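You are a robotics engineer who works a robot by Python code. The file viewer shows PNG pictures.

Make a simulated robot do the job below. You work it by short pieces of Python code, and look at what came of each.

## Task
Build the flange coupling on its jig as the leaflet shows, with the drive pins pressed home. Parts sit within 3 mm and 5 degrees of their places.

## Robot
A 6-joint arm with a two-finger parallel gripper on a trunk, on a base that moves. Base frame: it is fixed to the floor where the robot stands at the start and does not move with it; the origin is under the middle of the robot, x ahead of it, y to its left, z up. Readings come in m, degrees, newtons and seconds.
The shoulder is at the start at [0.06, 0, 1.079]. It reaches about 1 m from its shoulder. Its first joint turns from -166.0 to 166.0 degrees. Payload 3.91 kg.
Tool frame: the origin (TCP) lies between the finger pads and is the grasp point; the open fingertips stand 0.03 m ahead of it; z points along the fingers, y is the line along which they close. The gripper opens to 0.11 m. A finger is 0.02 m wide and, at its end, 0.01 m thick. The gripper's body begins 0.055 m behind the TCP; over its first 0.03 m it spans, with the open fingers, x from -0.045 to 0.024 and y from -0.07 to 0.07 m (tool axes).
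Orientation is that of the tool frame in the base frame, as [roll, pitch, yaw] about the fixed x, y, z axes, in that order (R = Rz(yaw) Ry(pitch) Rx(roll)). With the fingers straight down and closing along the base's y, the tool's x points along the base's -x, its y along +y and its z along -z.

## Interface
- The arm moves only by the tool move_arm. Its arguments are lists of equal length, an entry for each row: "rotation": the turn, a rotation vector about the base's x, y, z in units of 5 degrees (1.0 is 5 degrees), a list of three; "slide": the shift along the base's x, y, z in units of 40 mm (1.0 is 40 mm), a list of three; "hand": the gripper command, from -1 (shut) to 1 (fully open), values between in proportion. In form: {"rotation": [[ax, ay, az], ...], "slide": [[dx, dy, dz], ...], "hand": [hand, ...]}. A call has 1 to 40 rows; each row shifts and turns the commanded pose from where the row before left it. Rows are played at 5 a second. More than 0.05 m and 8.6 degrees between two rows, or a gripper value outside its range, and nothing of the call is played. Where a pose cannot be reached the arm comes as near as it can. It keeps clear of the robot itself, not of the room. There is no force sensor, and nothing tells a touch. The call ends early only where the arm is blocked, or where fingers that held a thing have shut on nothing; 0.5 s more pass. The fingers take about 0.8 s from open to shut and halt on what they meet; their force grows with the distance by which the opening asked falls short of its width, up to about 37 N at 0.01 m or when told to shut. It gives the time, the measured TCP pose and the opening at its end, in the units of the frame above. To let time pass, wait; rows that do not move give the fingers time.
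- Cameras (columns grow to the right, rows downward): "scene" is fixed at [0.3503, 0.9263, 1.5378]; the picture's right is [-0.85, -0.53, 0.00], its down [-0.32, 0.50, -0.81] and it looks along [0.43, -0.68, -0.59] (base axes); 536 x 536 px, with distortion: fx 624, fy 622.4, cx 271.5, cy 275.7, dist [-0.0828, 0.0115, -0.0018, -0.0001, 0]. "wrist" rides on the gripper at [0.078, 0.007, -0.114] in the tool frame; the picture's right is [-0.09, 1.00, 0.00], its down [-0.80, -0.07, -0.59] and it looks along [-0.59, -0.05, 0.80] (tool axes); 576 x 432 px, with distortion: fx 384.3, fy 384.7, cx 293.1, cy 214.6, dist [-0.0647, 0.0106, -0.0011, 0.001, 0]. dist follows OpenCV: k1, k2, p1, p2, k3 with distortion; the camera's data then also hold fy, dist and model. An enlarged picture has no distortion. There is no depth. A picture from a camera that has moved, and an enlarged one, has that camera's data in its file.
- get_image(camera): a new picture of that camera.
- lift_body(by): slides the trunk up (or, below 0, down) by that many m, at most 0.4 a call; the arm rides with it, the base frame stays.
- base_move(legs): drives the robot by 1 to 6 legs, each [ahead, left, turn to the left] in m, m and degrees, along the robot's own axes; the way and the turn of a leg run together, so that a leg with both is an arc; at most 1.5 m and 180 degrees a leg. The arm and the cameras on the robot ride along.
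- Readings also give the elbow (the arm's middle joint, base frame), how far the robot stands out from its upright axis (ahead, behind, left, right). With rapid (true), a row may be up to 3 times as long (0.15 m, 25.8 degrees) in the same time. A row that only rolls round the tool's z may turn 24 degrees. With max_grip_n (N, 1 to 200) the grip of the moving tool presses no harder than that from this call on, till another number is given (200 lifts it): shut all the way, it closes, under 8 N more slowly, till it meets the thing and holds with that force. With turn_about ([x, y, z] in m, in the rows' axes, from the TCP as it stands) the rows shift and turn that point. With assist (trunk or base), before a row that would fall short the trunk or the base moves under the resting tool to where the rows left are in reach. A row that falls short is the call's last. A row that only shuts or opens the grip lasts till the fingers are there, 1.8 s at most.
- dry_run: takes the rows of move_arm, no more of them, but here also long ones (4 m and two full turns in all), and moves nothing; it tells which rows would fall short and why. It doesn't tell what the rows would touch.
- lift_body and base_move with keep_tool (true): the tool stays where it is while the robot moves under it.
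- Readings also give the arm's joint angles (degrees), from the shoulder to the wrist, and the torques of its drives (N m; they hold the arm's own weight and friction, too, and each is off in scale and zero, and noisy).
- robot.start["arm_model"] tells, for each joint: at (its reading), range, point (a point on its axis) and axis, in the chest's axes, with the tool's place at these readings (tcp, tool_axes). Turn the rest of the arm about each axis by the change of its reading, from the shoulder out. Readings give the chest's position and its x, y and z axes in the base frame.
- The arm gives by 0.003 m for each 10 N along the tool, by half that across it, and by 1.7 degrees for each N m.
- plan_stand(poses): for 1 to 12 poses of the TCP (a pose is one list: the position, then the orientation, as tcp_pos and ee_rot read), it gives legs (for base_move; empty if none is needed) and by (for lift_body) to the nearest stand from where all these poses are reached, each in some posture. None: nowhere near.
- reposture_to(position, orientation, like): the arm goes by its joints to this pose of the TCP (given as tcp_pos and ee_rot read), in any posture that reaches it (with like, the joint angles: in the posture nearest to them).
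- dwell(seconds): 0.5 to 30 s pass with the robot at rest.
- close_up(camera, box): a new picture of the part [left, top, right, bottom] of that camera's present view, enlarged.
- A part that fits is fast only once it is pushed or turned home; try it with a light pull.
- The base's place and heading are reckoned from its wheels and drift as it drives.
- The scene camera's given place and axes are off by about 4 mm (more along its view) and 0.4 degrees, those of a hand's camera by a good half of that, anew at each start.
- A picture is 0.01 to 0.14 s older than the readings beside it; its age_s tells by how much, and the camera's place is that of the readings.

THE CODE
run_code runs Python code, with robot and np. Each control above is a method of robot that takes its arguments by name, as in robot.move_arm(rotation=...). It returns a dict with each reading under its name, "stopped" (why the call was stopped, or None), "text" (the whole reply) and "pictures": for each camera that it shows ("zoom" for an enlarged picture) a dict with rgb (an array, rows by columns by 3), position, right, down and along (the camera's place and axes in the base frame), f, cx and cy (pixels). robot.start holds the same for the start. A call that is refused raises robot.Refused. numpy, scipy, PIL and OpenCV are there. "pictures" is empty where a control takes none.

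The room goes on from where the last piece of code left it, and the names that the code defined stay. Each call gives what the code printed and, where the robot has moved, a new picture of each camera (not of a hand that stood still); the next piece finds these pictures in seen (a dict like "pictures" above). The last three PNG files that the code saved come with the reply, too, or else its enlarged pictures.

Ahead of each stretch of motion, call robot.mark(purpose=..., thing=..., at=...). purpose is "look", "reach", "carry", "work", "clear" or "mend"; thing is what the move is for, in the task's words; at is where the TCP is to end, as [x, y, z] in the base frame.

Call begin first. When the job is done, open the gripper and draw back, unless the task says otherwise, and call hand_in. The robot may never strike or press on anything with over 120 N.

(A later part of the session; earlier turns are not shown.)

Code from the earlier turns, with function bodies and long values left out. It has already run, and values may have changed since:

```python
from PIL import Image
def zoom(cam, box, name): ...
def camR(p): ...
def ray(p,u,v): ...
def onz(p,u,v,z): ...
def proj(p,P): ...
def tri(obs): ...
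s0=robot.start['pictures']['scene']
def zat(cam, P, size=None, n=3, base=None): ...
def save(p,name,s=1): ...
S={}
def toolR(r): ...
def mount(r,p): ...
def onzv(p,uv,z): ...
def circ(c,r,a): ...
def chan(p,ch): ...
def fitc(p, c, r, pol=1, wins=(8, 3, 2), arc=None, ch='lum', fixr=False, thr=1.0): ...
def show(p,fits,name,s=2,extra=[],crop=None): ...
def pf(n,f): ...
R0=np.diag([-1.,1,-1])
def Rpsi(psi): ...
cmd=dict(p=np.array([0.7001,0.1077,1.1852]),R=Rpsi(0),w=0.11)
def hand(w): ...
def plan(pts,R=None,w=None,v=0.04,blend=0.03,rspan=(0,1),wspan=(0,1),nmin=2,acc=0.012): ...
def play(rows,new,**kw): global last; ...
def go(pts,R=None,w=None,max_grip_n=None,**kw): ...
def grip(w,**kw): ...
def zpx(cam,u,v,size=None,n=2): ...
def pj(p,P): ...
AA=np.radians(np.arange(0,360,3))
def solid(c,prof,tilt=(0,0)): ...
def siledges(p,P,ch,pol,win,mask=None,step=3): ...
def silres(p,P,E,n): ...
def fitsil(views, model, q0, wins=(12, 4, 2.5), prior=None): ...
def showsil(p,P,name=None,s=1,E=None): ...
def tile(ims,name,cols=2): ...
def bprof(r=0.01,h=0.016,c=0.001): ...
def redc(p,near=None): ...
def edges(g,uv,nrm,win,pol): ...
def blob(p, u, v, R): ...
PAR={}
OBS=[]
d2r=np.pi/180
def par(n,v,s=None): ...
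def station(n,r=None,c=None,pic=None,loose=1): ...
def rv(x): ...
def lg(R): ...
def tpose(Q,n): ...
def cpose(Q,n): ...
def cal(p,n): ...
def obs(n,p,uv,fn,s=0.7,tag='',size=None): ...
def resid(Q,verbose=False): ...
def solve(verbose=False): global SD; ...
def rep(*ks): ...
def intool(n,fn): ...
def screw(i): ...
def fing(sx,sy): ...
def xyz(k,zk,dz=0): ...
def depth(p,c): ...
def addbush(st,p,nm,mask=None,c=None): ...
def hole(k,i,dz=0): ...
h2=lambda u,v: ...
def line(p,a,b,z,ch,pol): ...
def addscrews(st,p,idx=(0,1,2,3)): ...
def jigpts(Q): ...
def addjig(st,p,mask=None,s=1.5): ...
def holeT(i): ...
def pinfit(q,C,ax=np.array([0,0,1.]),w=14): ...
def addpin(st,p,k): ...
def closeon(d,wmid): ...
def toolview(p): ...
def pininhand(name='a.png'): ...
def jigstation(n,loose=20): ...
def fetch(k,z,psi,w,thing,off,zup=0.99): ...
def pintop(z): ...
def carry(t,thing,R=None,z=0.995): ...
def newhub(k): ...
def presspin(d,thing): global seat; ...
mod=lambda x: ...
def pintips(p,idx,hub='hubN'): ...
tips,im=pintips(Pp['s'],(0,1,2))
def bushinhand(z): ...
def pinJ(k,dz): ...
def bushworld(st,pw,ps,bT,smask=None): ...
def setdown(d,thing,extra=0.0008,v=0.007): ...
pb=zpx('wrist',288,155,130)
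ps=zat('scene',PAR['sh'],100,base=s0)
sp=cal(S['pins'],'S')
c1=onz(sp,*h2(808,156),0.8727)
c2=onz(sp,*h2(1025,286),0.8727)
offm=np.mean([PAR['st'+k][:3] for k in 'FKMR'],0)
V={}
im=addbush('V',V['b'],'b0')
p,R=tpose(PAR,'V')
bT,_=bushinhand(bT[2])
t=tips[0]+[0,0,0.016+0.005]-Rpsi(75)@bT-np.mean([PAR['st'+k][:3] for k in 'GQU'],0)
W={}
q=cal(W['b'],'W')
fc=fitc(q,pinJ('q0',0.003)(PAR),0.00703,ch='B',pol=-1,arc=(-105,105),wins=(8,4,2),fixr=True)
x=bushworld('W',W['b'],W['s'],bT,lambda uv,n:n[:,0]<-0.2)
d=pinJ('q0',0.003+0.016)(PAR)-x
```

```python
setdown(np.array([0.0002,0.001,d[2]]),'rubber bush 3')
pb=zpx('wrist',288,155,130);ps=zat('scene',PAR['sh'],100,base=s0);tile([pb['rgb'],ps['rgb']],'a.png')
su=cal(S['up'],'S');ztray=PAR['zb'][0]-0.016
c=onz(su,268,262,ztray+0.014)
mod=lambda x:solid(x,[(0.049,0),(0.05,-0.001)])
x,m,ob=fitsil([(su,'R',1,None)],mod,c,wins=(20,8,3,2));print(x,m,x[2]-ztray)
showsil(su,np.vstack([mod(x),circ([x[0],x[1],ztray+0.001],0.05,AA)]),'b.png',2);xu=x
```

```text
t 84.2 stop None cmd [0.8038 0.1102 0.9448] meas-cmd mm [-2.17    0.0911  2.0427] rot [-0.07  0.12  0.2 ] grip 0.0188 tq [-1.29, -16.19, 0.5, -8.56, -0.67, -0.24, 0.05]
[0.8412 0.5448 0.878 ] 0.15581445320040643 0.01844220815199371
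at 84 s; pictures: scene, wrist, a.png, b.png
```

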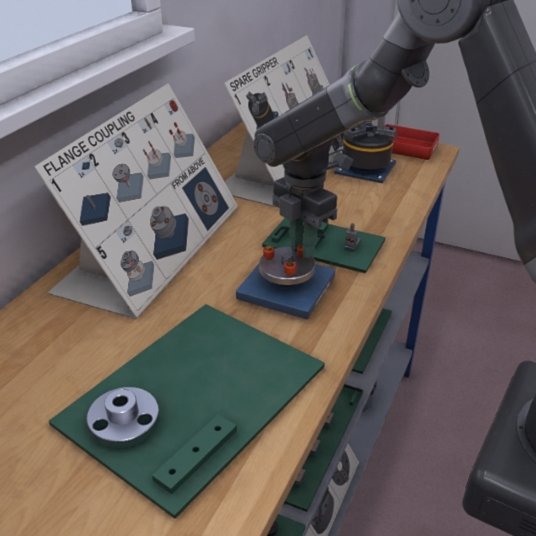

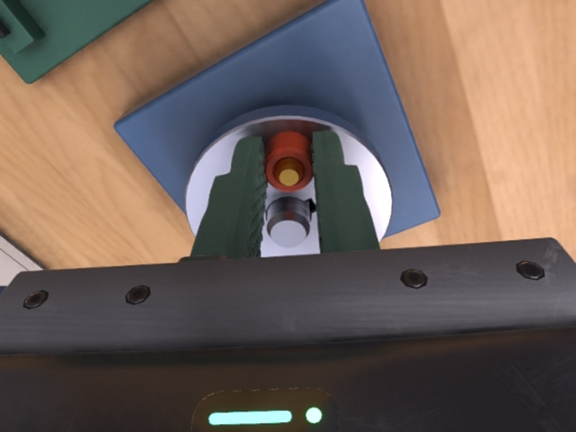

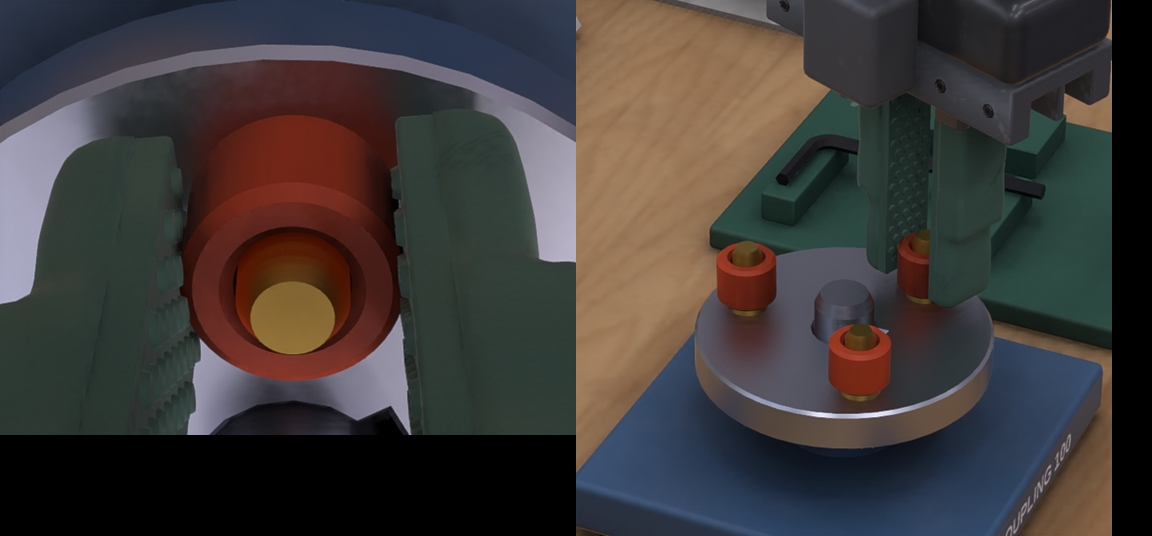

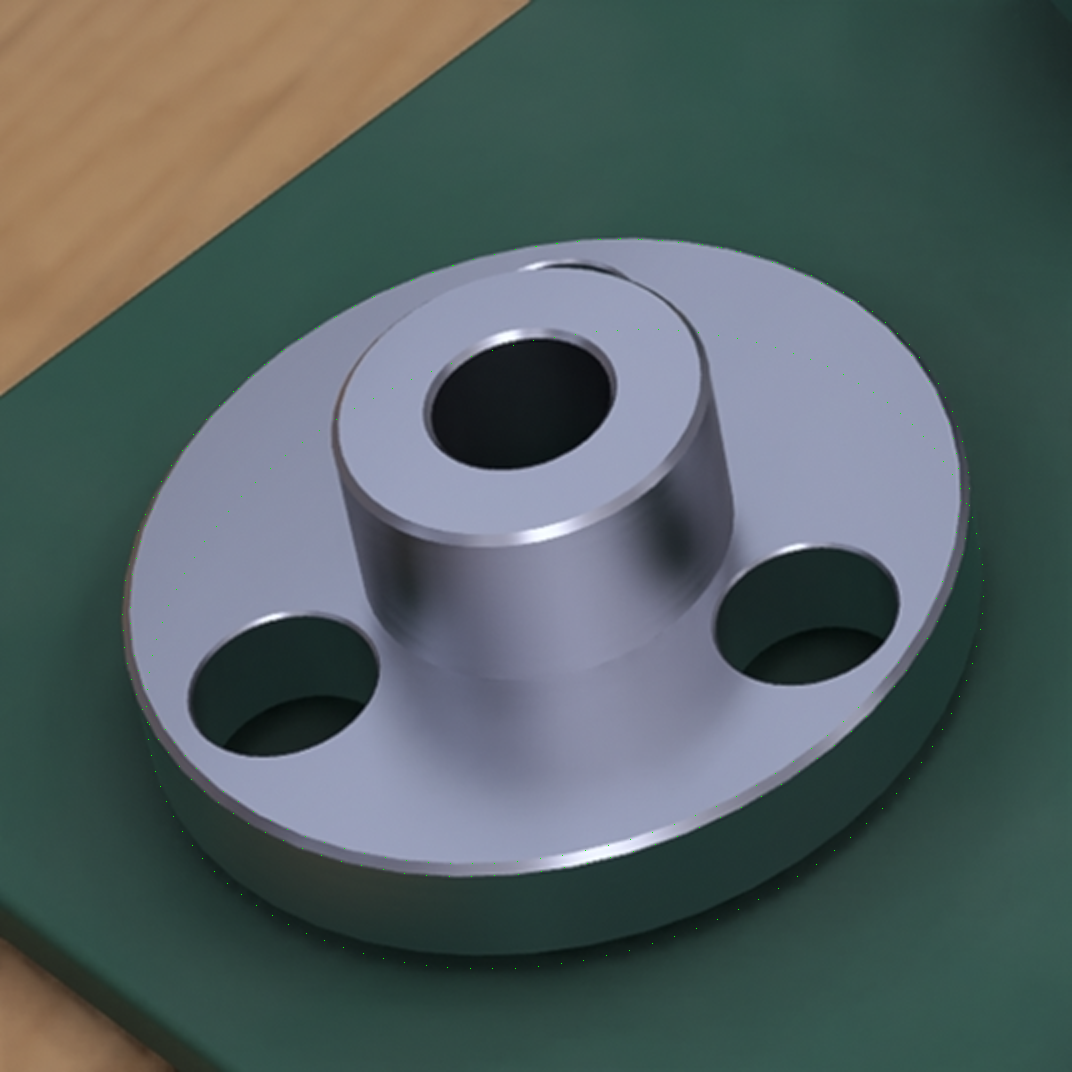

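```python
zf=ztray+0.016
cu=onz(su,*pj(su,xu)[0],zf);print(cu)
fh=[fitc(su,onz(su,*h2(*uv),zf),0.011,ch='R',pol=-1,arc=(-95,95),wins=(5,2)) for uv in [(283,684),(806,614)]]
for f in fh: pf('hole',f);dd=f['c']-cu;print(np.degrees(np.arctan2(dd[1],dd[0])),np.linalg.norm(dd))
o,dr=ray(su,*h2(520,399));s=(cu[:2]-o[:2])@dr[:2]/(dr[:2]@dr[:2]);top=o+s*dr;print('boss top',top-cu)
showsil(su,np.vstack([solid(cu,[(0.05,-0.015),(0.021,0),(0.021,top[2]-zf-.001),(0.0112,top[2]-zf)])]+[solid(f['c'],[(f['r'],0),(f['r']-.0005,-0.0155)]) for f in fh]),'b.png',2)
```

```text
[0.843  0.5433 0.8755]
hole [0.8538 0.5768 0.8755] r 11.06 med 0.06 n 96 [141.459  341.0641]
72.05828992370486 0.035136533149563214
hole [0.8087 0.5358 0.8755] r 11.05 med 0.05 n 96 [402.4592 306.1248]
-167.59483696327106 0.03509601224477338
boss top [-0.     -0.      0.0241]
at 84 s; pictures: b.png
```

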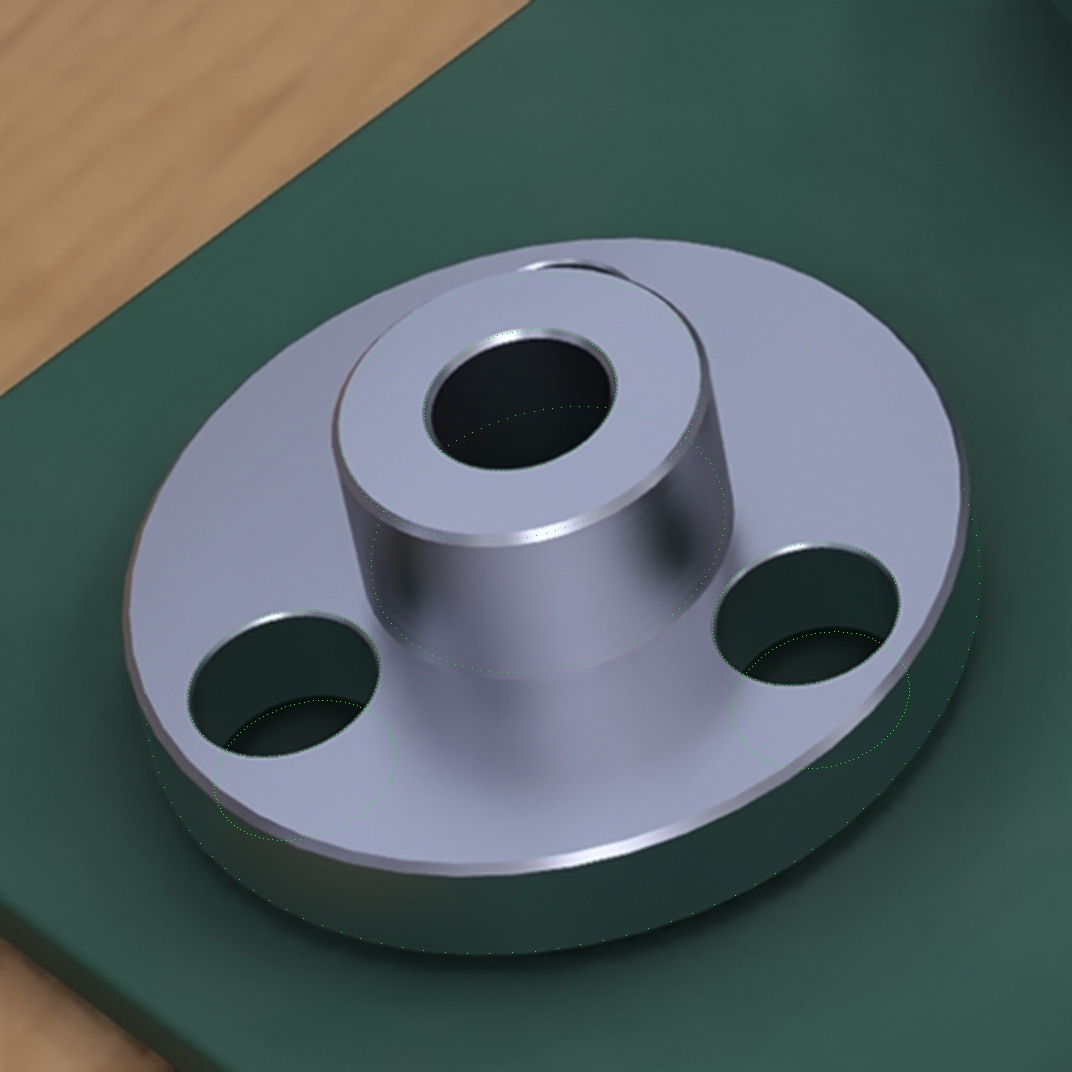

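```python
robot.mark(purpose='clear',thing='rubber bush 3',at=cmd['p'].tolist())
grip(0.036)
X_={};X_['s']=zat('scene',PAR['sh'],100,base=s0);station('X');X_['hub']=zpx('wrist',290,140,370);X_['b']=zpx('wrist',288,155,130)
par('up',np.r_[onz(su,*pj(su,xu)[0],ztray+0.019),12.2*d2r])
offm=np.mean([PAR['st'+k][:3] for k in 'KMPV'],0)
fetch('up',PAR['up'][2]+0.0325,72,0.066,'upper flange hub',offm,zup=0.995)
station('Y');Y={};Y['hub']=zpx('wrist',290,150,330);Y['s']=zat('scene',PAR['up'][:3]+[0,0,0.01],110);Y['sj']=zat('scene',PAR['sh'],100,base=s0)
q=cal(Y['hub'],'Y');c=PAR['up'][:3]
showsil(q,np.vstack([solid(c,[(0.049,0),(0.05,-0.001),(0.022,0.023),(0.0113,0.024)])]+[circ(hole('up',i)(PAR),0.011,AA) for i in range(3)]),'a.png',2);tile([Y['s']['rgb'],X_['s']['rgb']],'b.png')
```

```text
t 85.8 stop None cmd [0.8038 0.1102 0.9448] meas-cmd mm [-1.57    1.5911 -0.8573] rot [-0.07  0.12  0.2 ] grip 0.0358 tq [-0.56, -18.0, 0.84, -8.06, -0.89, 0.05, 0.12]
t 90.5 stop None cmd [0.8426 0.5443 0.9108] meas-cmd mm [-1.5988 -0.0716 -0.0522] rot [-0.16  0.16  0.3 ] grip 0.0649 tq [-0.64, -20.44, 0.0, -9.52, -0.79, 0.14, -0.05]
at 91 s; pictures: scene, wrist, a.png, b.png
```

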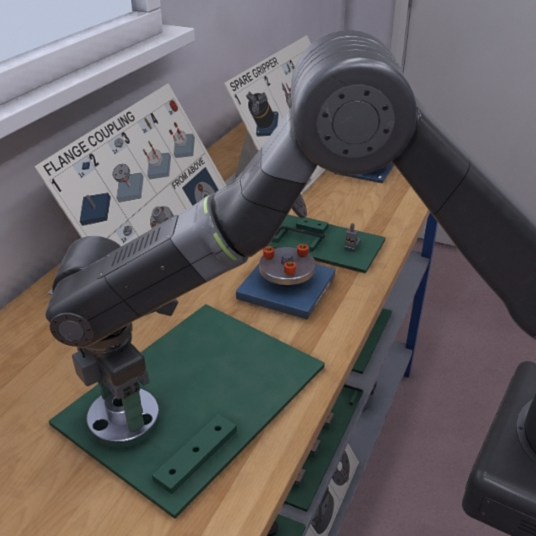

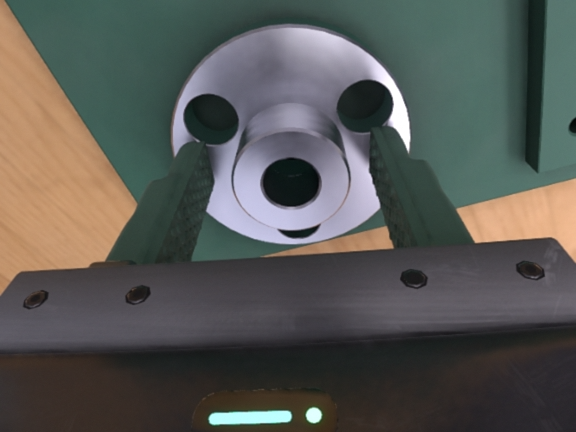

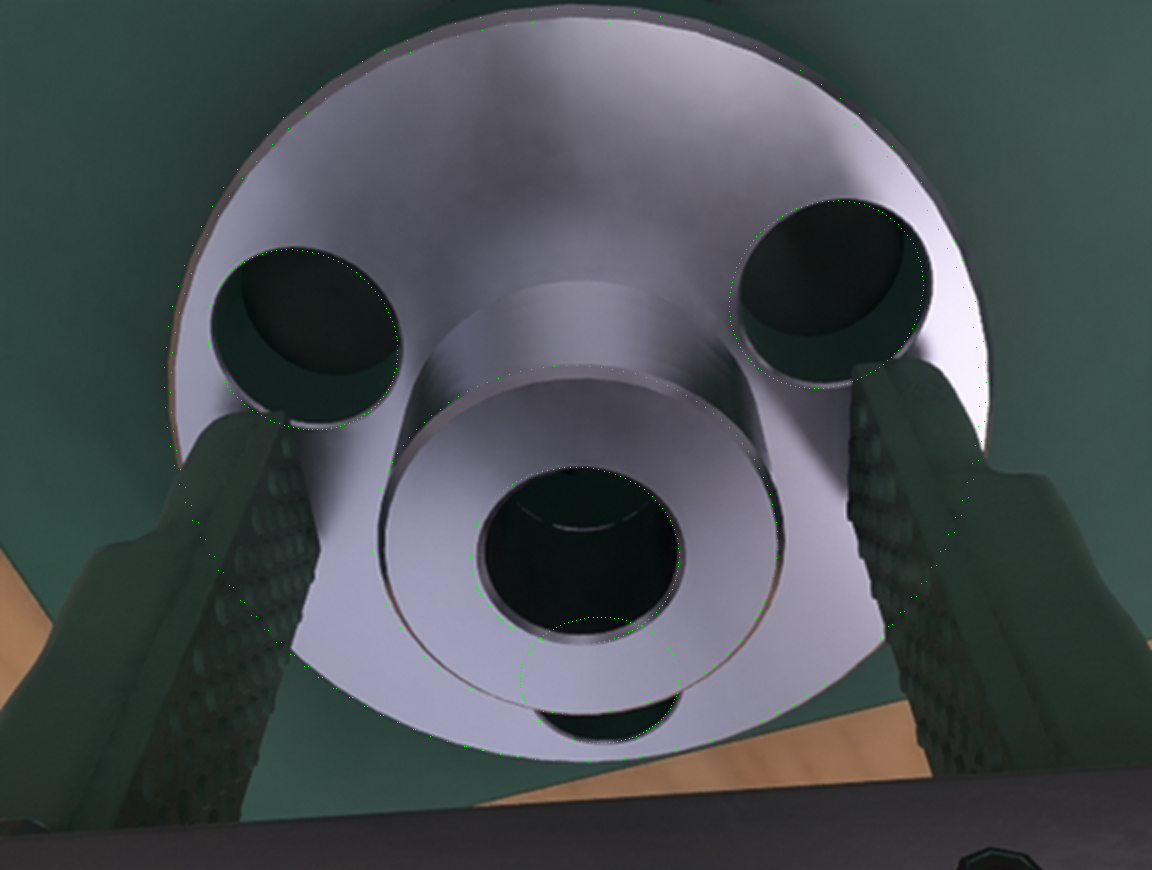

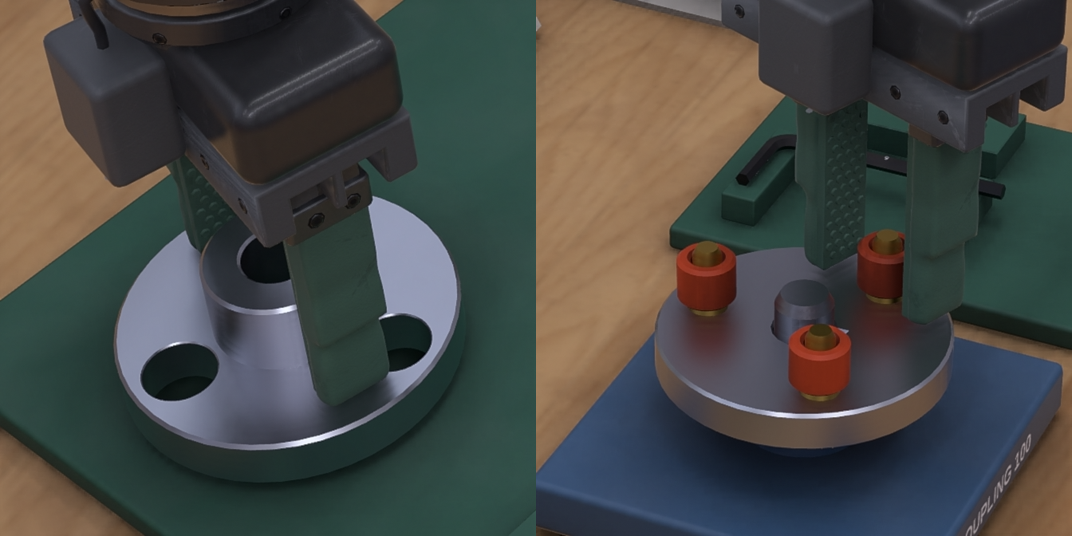

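```python
def upfit(q,c,ang):
    mod=lambda x:solid(x,[(0.049,0),(0.05,-0.001)])
    fs=[]
    for i in (1,2):
        a=ang+(60+120*i)*d2r;h=np.array(c)+[0.035*np.cos(a),0.035*np.sin(a),-0.0005]
        fs.append(fitc(q,h,0.0107,ch='R',pol=-1,arc=(-130,130),wins=(8,3,2)))
    fb=fitc(q,np.array(c)+[0,0,0.023],0.0105,ch='R',pol=-1,wins=(8,3,2))
    return fs,fb
fs,fb=upfit(q,PAR['up'][:3],PAR['up'][3])
for f in fs+[fb]: pf('',f)
for i,f in zip((1,2),fs): obs('Y',Y['hub'],f['uv'],hole('up',i,-0.0005),.5,'uh')
obs('Y',Y['hub'],fb['uv'],lambda Q:Q['up'][:3]+[0,0,0.0232],.8,'ub')
for i,f in zip((0,1),fh): obs('S',S['up'],f['uv'],hole('up',i,-0.0002),.7,'uh')
obs('S',S['up'],pj(su,xu)[0],lambda Q:Q['up'][:3],.5,'uc')
solve(1.7);rep('up','stY','zb')
p,R=tpose(PAR,'Y');uT=R.T@(PAR['up'][:3]-p);print('flange top in tool',uT*1e3,PAR['up'][3]/d2r)
def bushesJ(ps,guess):
    q=cal(ps,'S');z=PAR['hubJ'][2]+0.019;out=[];g=chan(ps,'red')
    for c in guess:
        mod=lambda x:solid([x[0],x[1],z],bprof(0.01,0.016))
        x,m,ob=fitsil([(q,'red',1,lambda uv,n:abs(n[:,0])>0.3)],mod,c[:2],wins=(5,3,2));out.append(np.r_[x,z]);print(x*1e3,round(m,2))
    out=np.array(out);c=out.mean(0);dd=out-c;print('centre',c*1e3,'-shaft',(c-PAR['sh'])*1e3,'radii',np.linalg.norm(dd,axis=1)*1e3,'angles',np.degrees(np.arctan2(dd[:,1],dd[:,0]))%120);return out
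BJ=bushesJ(Y['sj'],[tips[i] for i in range(3)]);save(Y['sj'],'a.png',2)
```

```text
[0.8055 0.538  0.878 ] r 10.91 med 0.28 n 112 [417.2057 147.2513]
 [0.8639 0.5193 0.878 ] r 11.09 med 0.05 n 120 [153.1742 170.3174]
 [0.8404 0.5459 0.9015] r 11.40 med 0.06 n 179 [290.1186 279.7654]
cost 174.65319497625717 1603
up [840.44 545.2  879.15 215.04] +- [0.32 0.3  0.61 2.65]
stY [-1.16  0.89 -0.55 -2.52  2.84  4.97] +- [0.31 0.37 0.41 0.85 0.83 0.85]
zb [875.5] +- [0.47]
flange top in tool [ 0.1697  0.8956 31.0514] 12.320644387573092
[801.9645 109.3942] 0.21
[849.6477 147.9461] 0.26
[792.6959 169.611 ] 0.23
centre [814.7694 142.3171 928.7031] -shaft [ 0.4061 -0.2811  4.9035] radii [35.3254 35.3297 35.1027] angles [8.7472 9.1679 8.9636]
at 91 s; pictures: a.png
```

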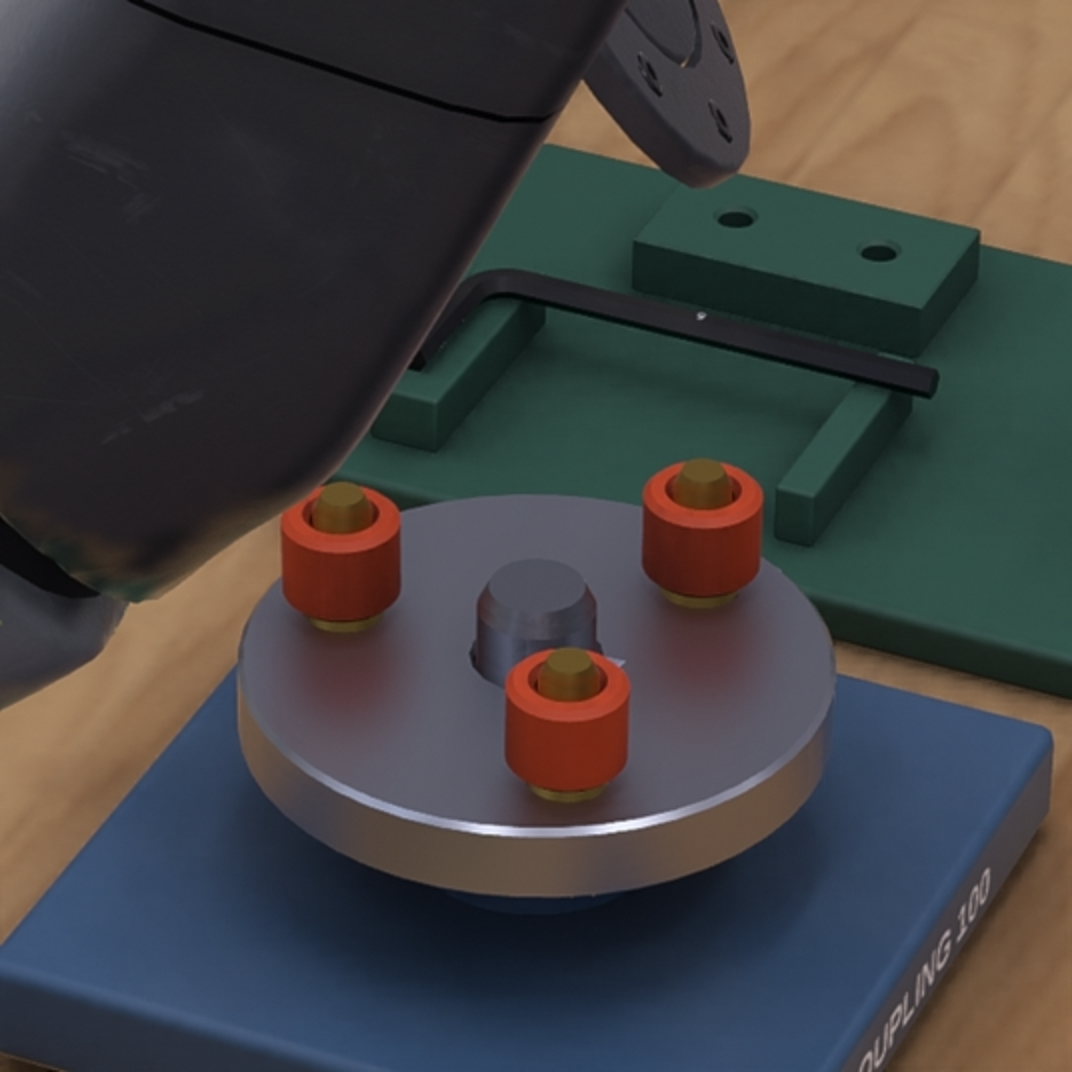

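```python
d=PAR['up'][:3]-(p+R@[0,0,0.0315])
robot.mark(purpose='reach',thing='upper flange hub',at=(cmd['p']+d).tolist())
closeon(d,0.056)
def upinhand(z):
    pic=zpx('wrist',290,150,330);q=toolview(pic)
    fs,fb=upfit(q,[0,0,-z],-60*d2r)
    a,b=fs[0]['c'],fs[1]['c'];m=(a+b)/2;u=(a-b)/np.linalg.norm(a-b);n=np.array([u[1],-u[0],0]);c=m+0.0175*n
    ang=np.degrees(np.arctan2(n[1],n[0]));print('centre',R0@c*1e3,'bore',R0@fb['c']*1e3,'span',np.linalg.norm(a-b)*1e3,'ang',ang,[(round(f['r']*1e3,2),round(f['med'],2)) for f in fs+[fb]])
    return R0@c,ang,pic
uT,ang,pY=upinhand(0.0315);assert np.abs(uT[:2]).max()<0.002 and abs(ang)<2
psi=8.96-ang-0.15
cJ=(BJ.mean(0)[:2]+PAR['sh'][:2])/2
t=np.r_[cJ,0.9527]-Rpsi(psi)@uT-np.mean([PAR['st'+k][:3] for k in 'DLNQUW'],0)
carry(t,'upper flange hub',Rpsi(psi),z=1.012);station('Z');Z={}
Z['hub']=zpx('wrist',290,150,330);Z['s']=zat('scene',PAR['sh']+[0,0,0.015],100,base=s0);Z['w']=zpx('wrist',290,130,400)
save(Z['hub'],'a.png',2);save(Z['s'],'b.png',2)
```

```text
t 91.6 stop None cmd [0.8417 0.5444 0.9112] meas-cmd mm [-2.0953  0.2164 -0.8031] rot [-0.25  0.19  0.3 ] grip 0.0433 tq [-0.84, -20.9, 0.7, -9.52, -0.91, -0.02, -0.04]
centre [-0.38   -0.0252 32.    ] bore [-0.6605 -0.047   8.5   ] span 60.58105315131895 ang 0.03971530412629621 [(np.float64(10.96), 0.07), (np.float64(11.0), 0.07), (np.float64(11.28), 0.06)]
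t 96.4 stop None cmd [0.8161 0.1418 0.9842] meas-cmd mm [-2.1026 -0.3324 -0.7526] rot [-0.02  0.1   0.33] grip 0.0433 tq [-0.82, -18.61, 0.2, -10.42, -1.05, -0.01, -0.04]
at 96 s; pictures: scene, wrist, a.png, b.png
```

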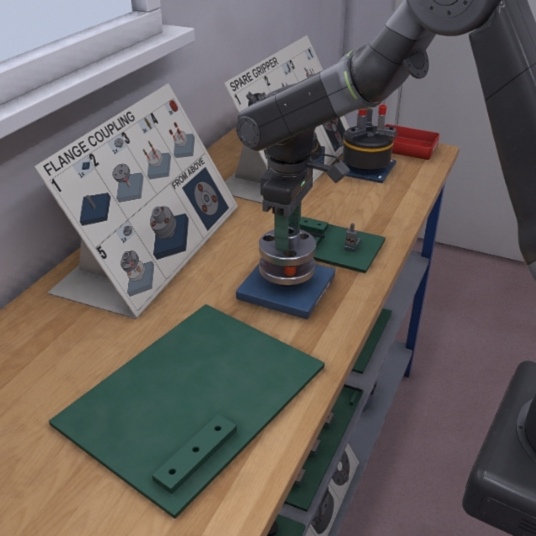

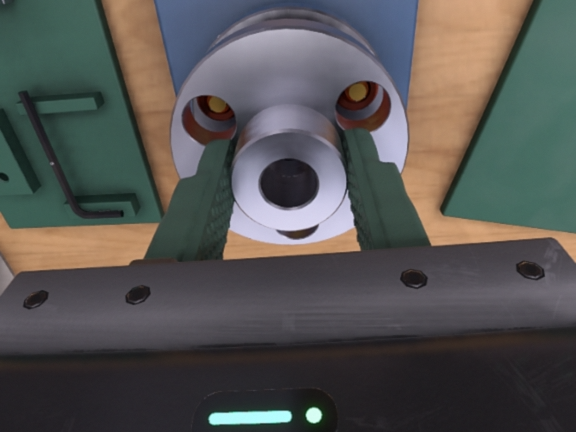

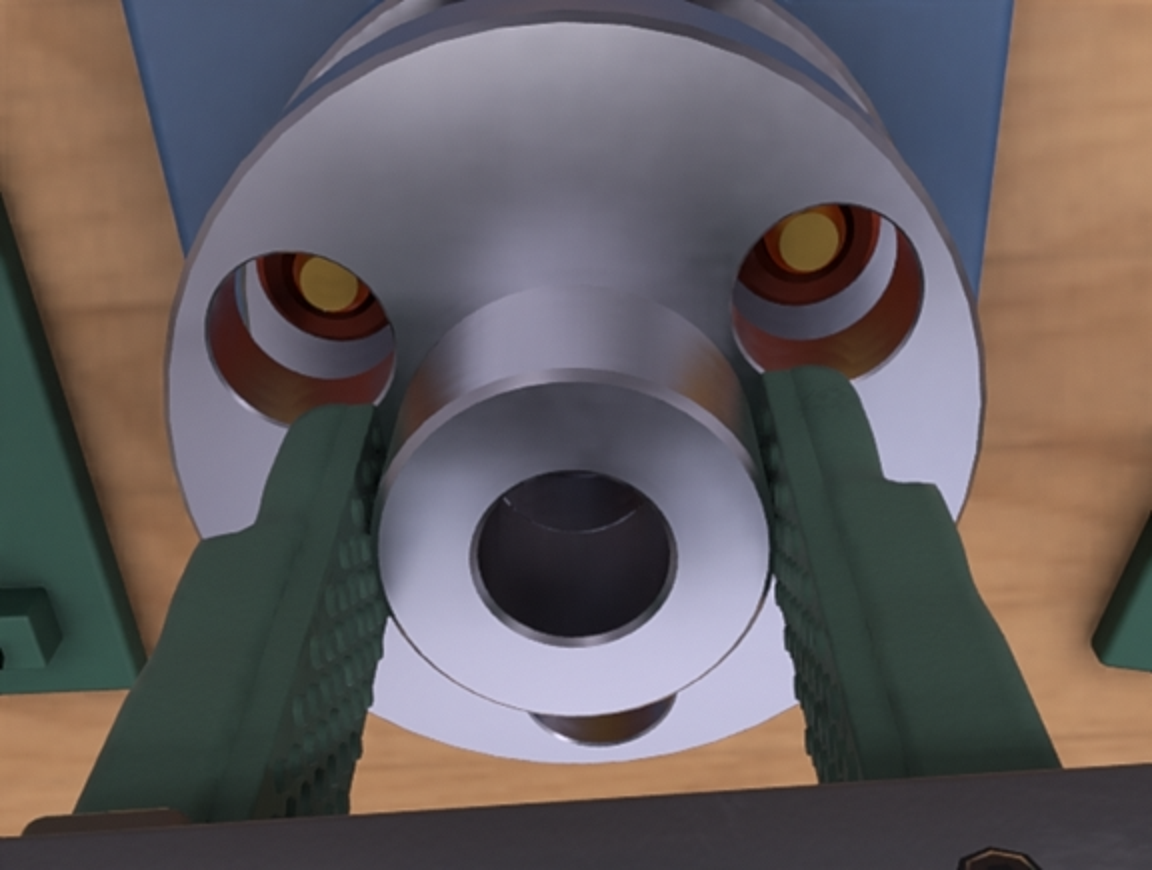

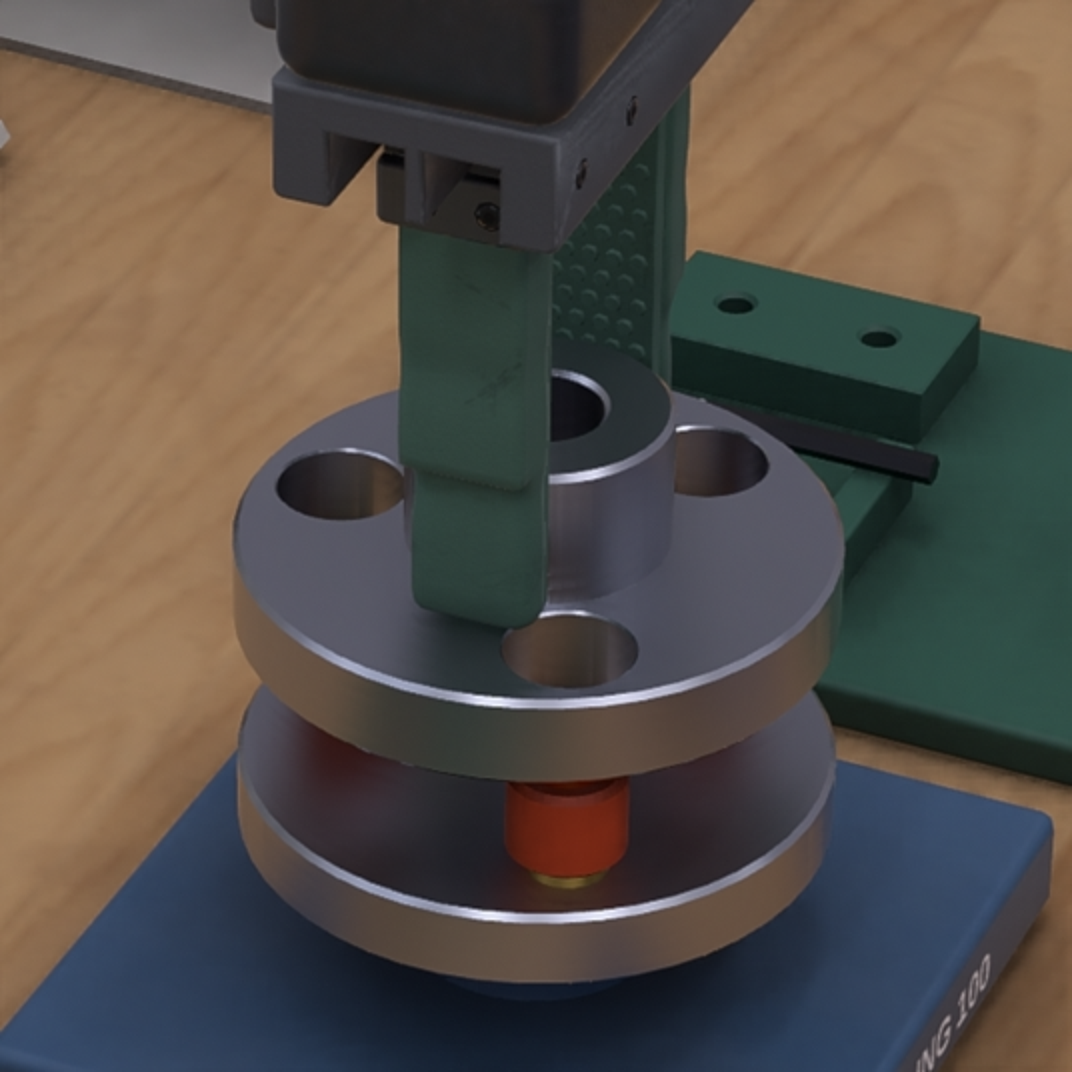

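```python
addjig('Z',Z['hub'])
par('uin',[-0.0004,0,0.0315,0.0])
def uh(i,dz=0.0003): return lambda Q:Q['uin'][:3]+[Q['pcr'][0]*np.cos(Q['uin'][3]-(60+120*i)*d2r),Q['pcr'][0]*np.sin(Q['uin'][3]-(60+120*i)*d2r),dz]
qt=toolview(pY);fs,fb=upfit(qt,[0,0,-0.0315],-60*d2r);fs2,fb2=upfit(toolview(Z['hub']),[0,0,-0.0315],-60*d2r)
print('slip px',[a['uv']-b['uv'] for a,b in zip(fs+[fb],fs2+[fb2])])
obs('T',pY,fs[0]['uv'],uh(2),.5,'uT');obs('T',pY,fs[1]['uv'],uh(0),.5,'uT')
for i,uv in [(1,(342,483.5)),(2,(570,648.5)),(0,(706,460.5))]: obs('S',Z['s'],h2(*uv),intool('Z',uh(i,0)),1,'uS')
qs=cal(Y['sj'],'S')
for i,uv,uw in [(0,(703.5,471),(329,284)),(2,(570,661),(808,241))]:
    k='t%d'%i;par(k,onz(qs,*h2(*uv),PAR['hubJ'][2]+0.023)[:2]);obs('S',Y['sj'],h2(*uv),pinJ(k,0.023),1,'tip')
    q=cal(Z['hub'],'Z');f=fitc(q,onz(q,*h2(*uw),PAR['hubJ'][2]+0.023),0.0036,ch='yel',wins=(4,2),arc=(60,300));pf(k,f);obs('Z',Z['hub'],f['uv'],pinJ(k,0.023),.5,'tip')
solve(1.3);rep('stZ','uin','t0','t2')
HZ=np.array([intool('Z',uh(i,0.016))(PAR) for i in range(3)]);print('bush - hole\n',(BJ-HZ)*1e3)
print('tips - hole',(PAR['t0']-HZ[0,:2])*1e3,(PAR['t2']-HZ[2,:2])*1e3,'shaft - centre',(PAR['sh']-HZ.mean(0))*1e3)
dd=HZ-HZ.mean(0);print(np.degrees(np.arctan2(dd[:,1],dd[:,0]))%120)
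P=np.vstack([solid(b,[(0.009,0),(0.01,-0.001)]) for b in BJ]+[circ(intool('Z',uh(i,0))(PAR),0.0111,AA) for i in range(3)])
Image.fromarray(showsil(cal(Z['hub'],'Z'),P,s=3)[200:750,200:1500]).save('a.png');Image.fromarray(showsil(cal(Z['s'],'S'),P,s=3)[550:1450,300:1300]).save('b.png')
```

```text
jig edges Z 31 1.5532975989163051
slip px [array([-0.781 ,  0.8378]), array([0.5015, 1.0867]), array([0.0255, 0.0796])]
t0 [0.8009 0.1103 0.9327] r 5.02 med 0.06 n 101 [165.864  136.9587]
t2 [0.7916 0.1696 0.9327] r 5.03 med 0.06 n 118 [402.3463 116.6758]
S holeN [-0.88  0.26] 0
S tip [1.47 1.05] 0
S tip [ 2.39 -0.54] 0
cost 185.72200187283613 1656
stZ [-1.62  0.38 -0.75 -0.98  0.55  5.41] +- [0.25 0.2  0.29 0.85 0.92 0.8 ]
uin [-0.46 -0.04 32.02 -0.21] +- [0.21 0.11 0.55 2.72]
t0 [800.89 110.29] +- [0.28 0.23]
t2 [791.5  169.33] +- [0.27 0.22]
bush - hole
 [[-0.4714 -0.1324 -6.7214]
 [ 0.1961  0.2211 -6.6582]
 [-0.167   0.2685 -6.6678]]
tips - hole [-1.5495  0.7637] [-1.3624 -0.0175] shaft - centre [ -0.5967   0.3654 -11.6012]
[9.0926 9.0926 9.0926]
at 96 s; pictures: a.png, b.png
```

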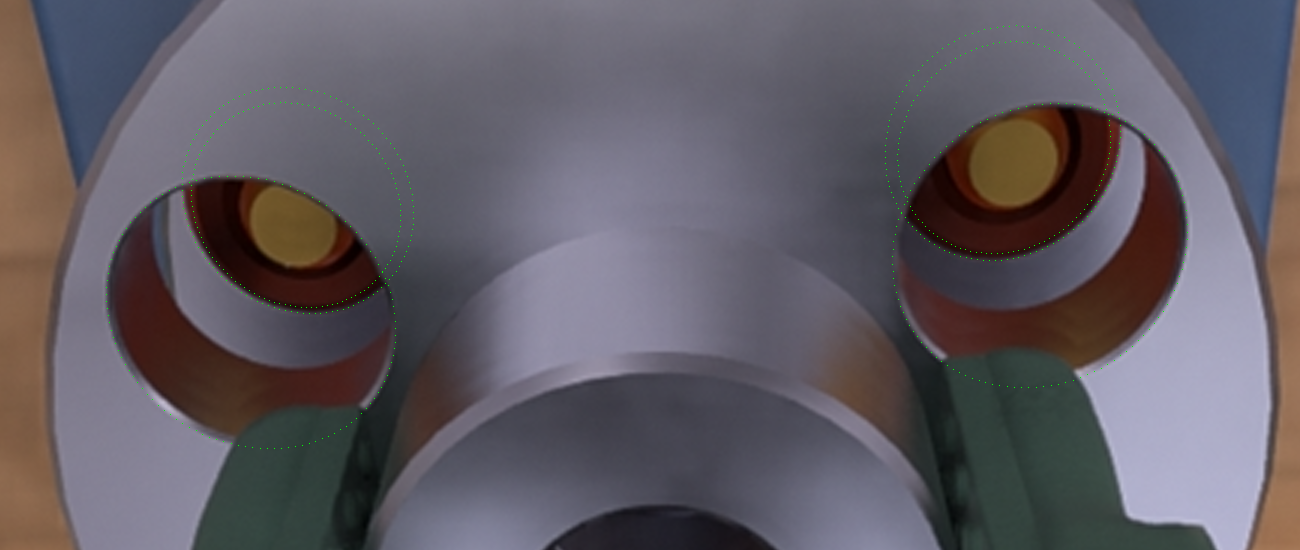

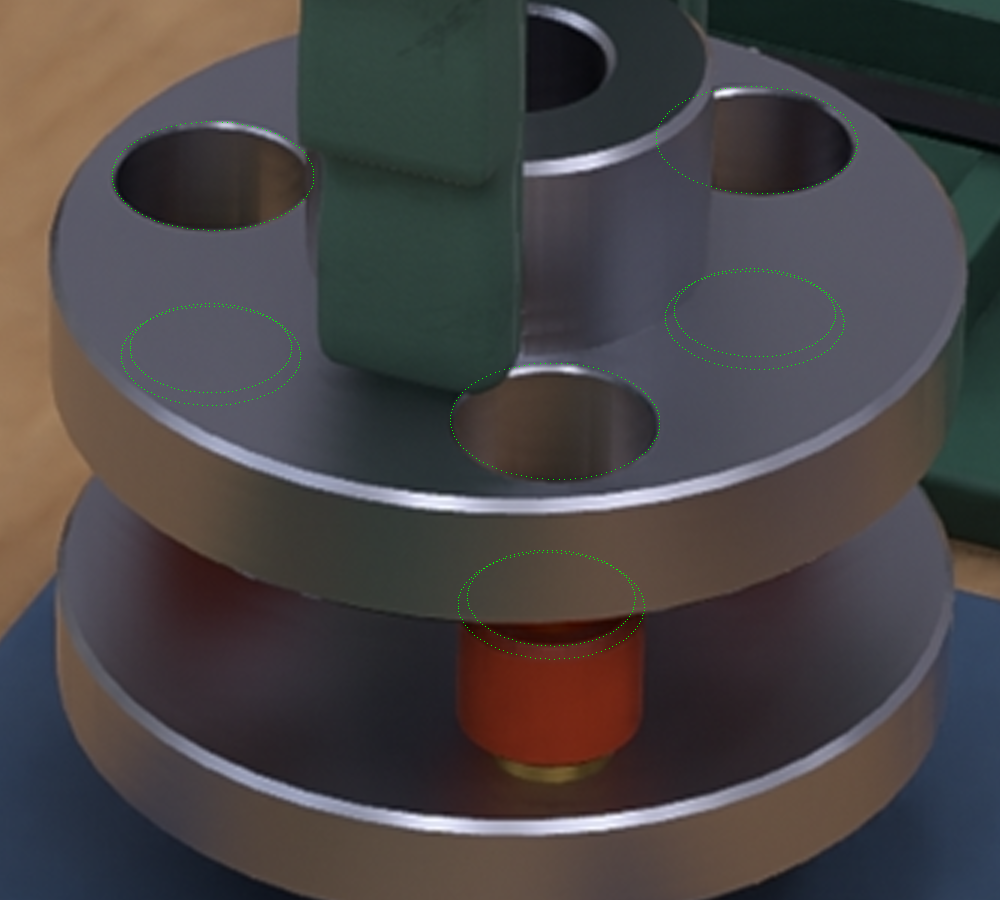

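```python
OBS[:]=[o for o in OBS if o['tag']!='tip'];PAR.pop('t0');PAR.pop('t2');solve(1.7)
HZ=np.array([intool('Z',uh(i,0.016))(PAR) for i in range(3)]);print((BJ-HZ)*1e3,(PAR['sh']-HZ.mean(0))*1e3)
d=np.r_[(BJ.mean(0)[:2]+PAR['sh'][:2])/2,PAR['hubJ'][2]+0.004]-HZ.mean(0);print(d*1e3);assert np.abs(d[:2]).max()<0.001
setdown(d,'upper flange hub',extra=0.002,v=0.005)
station('AA',loose=4);A2={};A2['hub']=zpx('wrist',290,150,330);A2['s']=zat('scene',PAR['sh']+[0,0,0.005],100,base=s0)
save(A2['hub'],'a.png',2);save(A2['s'],'b.png',2)
```

```text
cost 179.91416852248378 1652
[[-0.2328 -0.0783 -6.6551]
 [ 0.4211  0.272  -6.583 ]
 [ 0.0675  0.3092 -6.6064]] [ -0.3402   0.4115 -11.5134]
[ -0.1274   0.2896 -21.608 ]
t 98.1 stop None cmd [0.816  0.1421 0.9605] meas-cmd mm [-2.8752  1.378  -0.6446] rot [-0.02  0.1   0.33] grip 0.0433 tq [0.4, -18.94, 0.64, -10.31, -1.0, 0.09, -0.16]
at 98 s; pictures: scene, wrist, a.png, b.png
```

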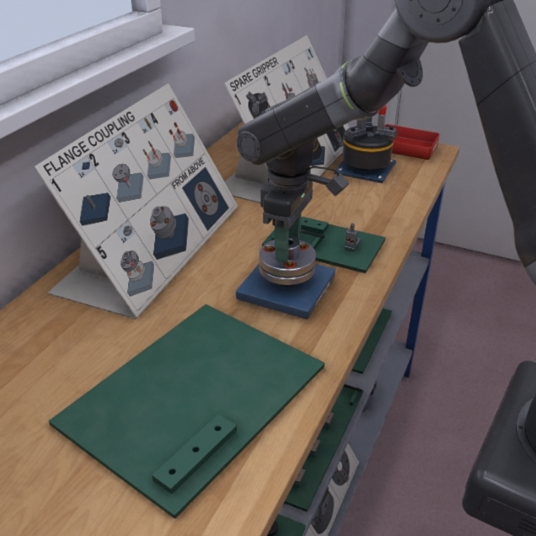

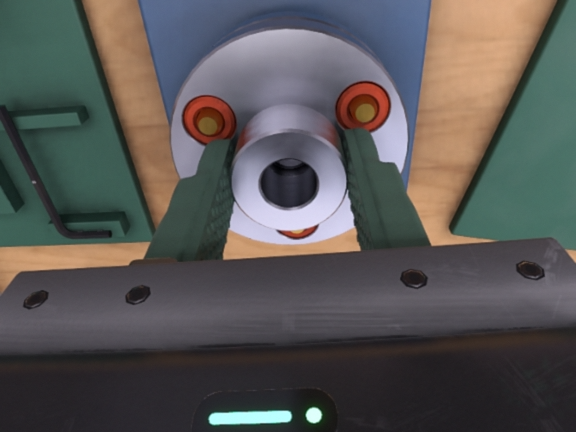

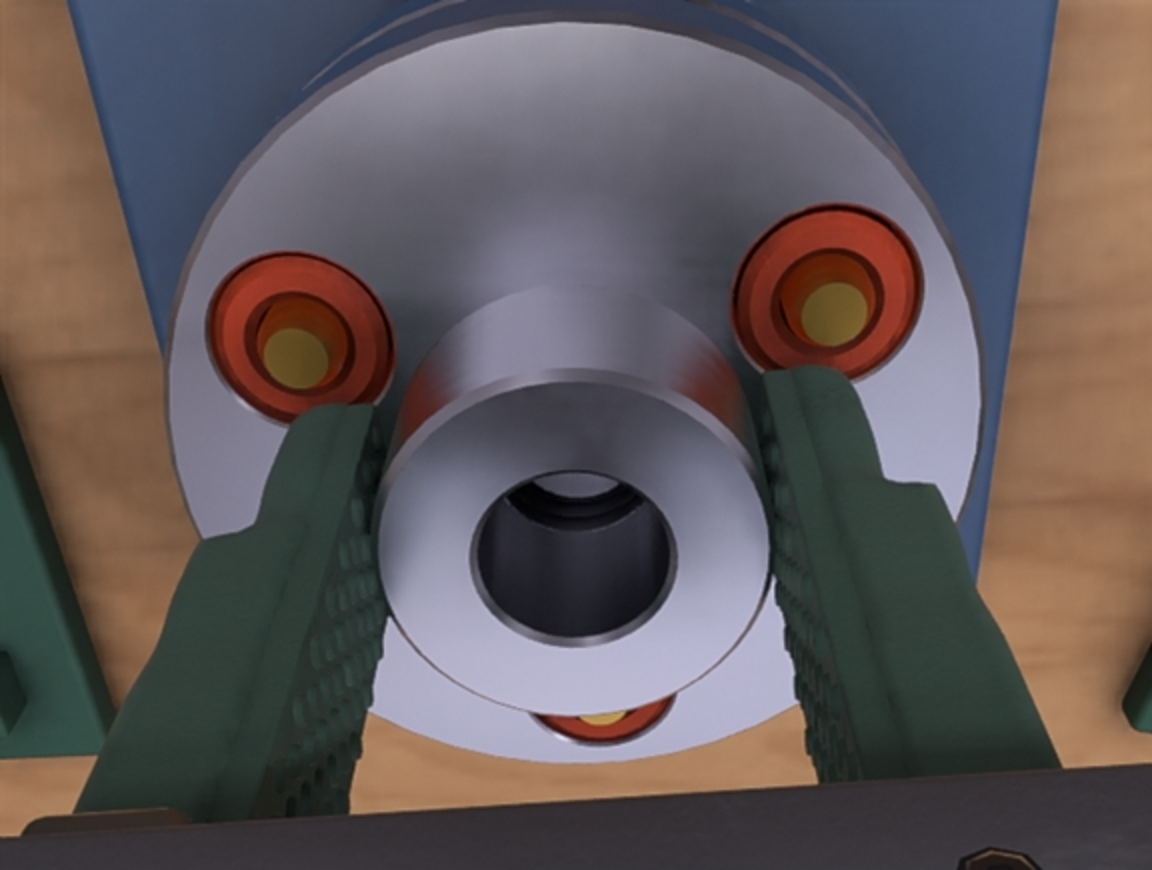

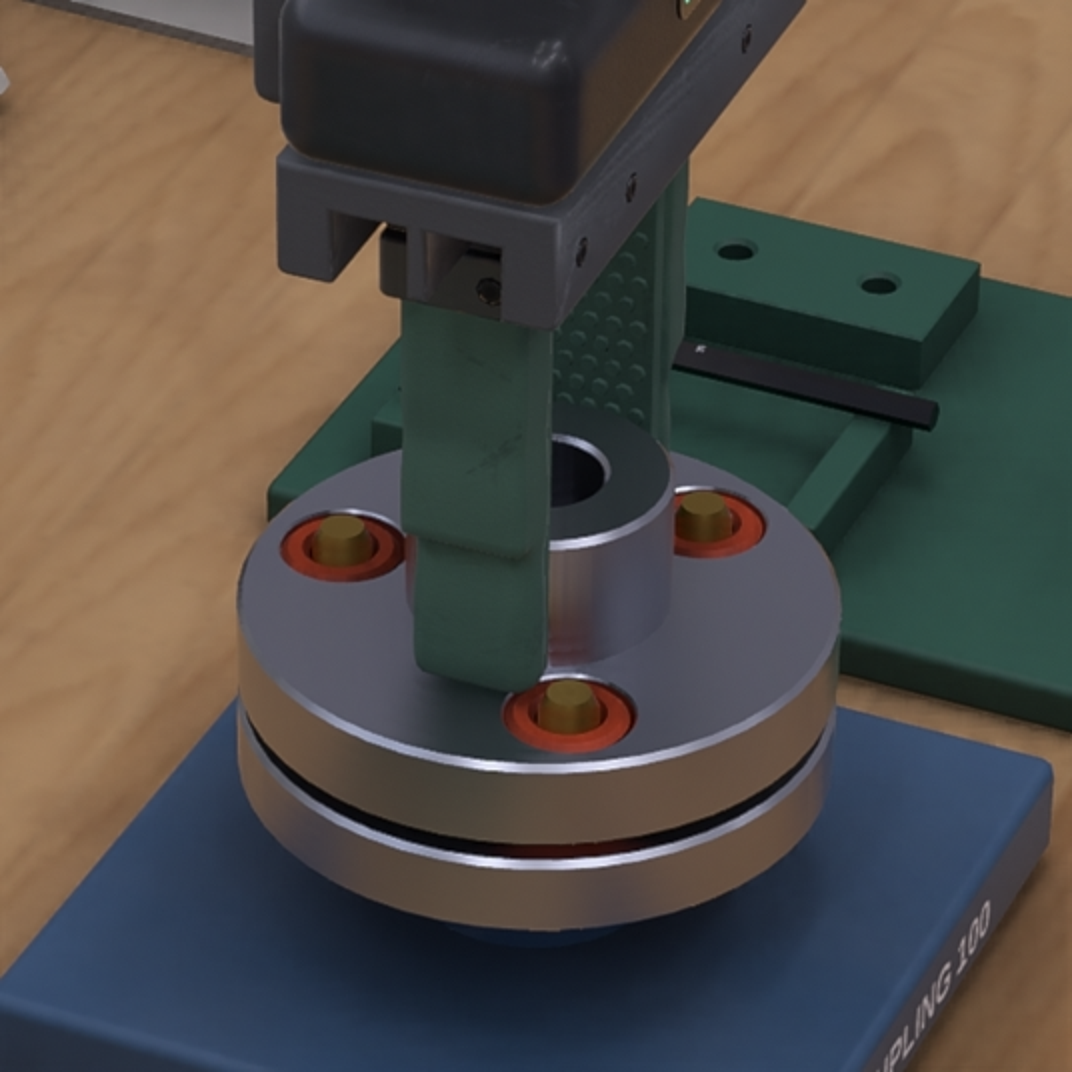

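```python
addjig('AA',A2['hub'])
for i,uv in [(1,(343,545)),(2,(568.5,714)),(0,(704.5,522))]: obs('S',A2['s'],h2(*uv),intool('AA',uh(i,0)),1,'uS')
solve(1.7);rep('stAA','stZ')
c=intool('AA',lambda Q:Q['uin'][:3])(PAR);print('flange top over lower hub',(c[2]-PAR['hubJ'][2])*1e3,'on tray it was',(PAR['up'][2]-PAR['zb'][0]+0.016)*1e3,'off shaft',(c-PAR['sh'])[:2]*1e3)
lf=zoom('scene',[142,198,194,250],'a.png')
```

```text
jig edges AA 50 1.2389106189718202
cost 186.6379901073384 1720
stAA [-2.17  0.3   0.25 -1.56  0.43  5.34] +- [0.27 0.19 0.26 0.92 0.98 0.83]
stZ [-1.93  0.36 -0.8  -0.85  0.85  5.45] +- [0.26 0.2  0.27 0.84 0.9  0.8 ]
flange top over lower hub 18.992083054369058 on tray it was 19.596883160627673 off shaft [ 0.0217 -0.2022]
at 98 s; pictures: a.png
```

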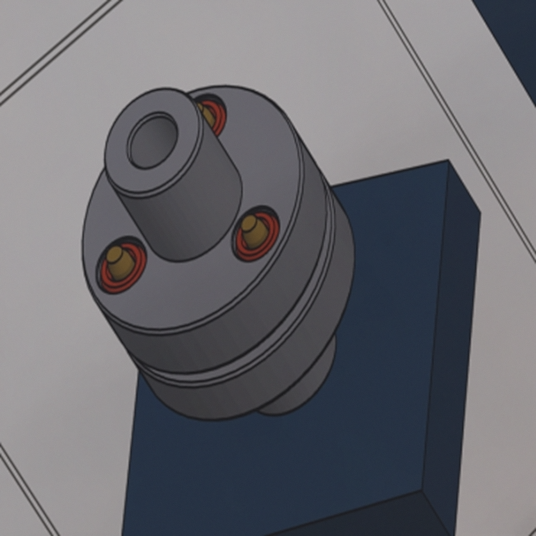

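```python
t=cmd['p']+[-0.05,0,0.11]
robot.mark(purpose='clear',thing='flange coupling',at=t.tolist())
grip(0.064)
go([cmd['p']+[0,0,0.07],t],w=0.11,blend=0.025,wspan=(0.3,0.9))
fs_=zat('scene',PAR['sh']+[0,0,0.005],100,base=s0);fw=zat('wrist',PAR['sh'],260)
print('jig/hub picture change',np.abs(fs_['rgb']/fs_['rgb'][380:].mean()-A2['s']['rgb']/A2['s']['rgb'][380:].mean())[380:].mean())
save(fs_,'a.png',2);save(fw,'b.png',2)
```

```text
t 98.6 stop None cmd [0.816  0.1421 0.9605] meas-cmd mm [-2.3752  0.678  -1.0446] rot [0.07 0.21 0.33] grip 0.0635 tq [-0.4, -17.53, 0.61, -8.49, -0.85, -0.03, -0.04]
t 100.6 stop None cmd [0.766  0.1421 1.0705] meas-cmd mm [-1.9752  1.278  -2.7446] rot [0.1  0.02 0.33] grip 0.1097 tq [-0.2, -13.95, 0.89, -10.36, -0.93, 0.13, -0.07]
jig/hub picture change 0.04211584
at 101 s; pictures: scene, wrist, a.png, b.png
```

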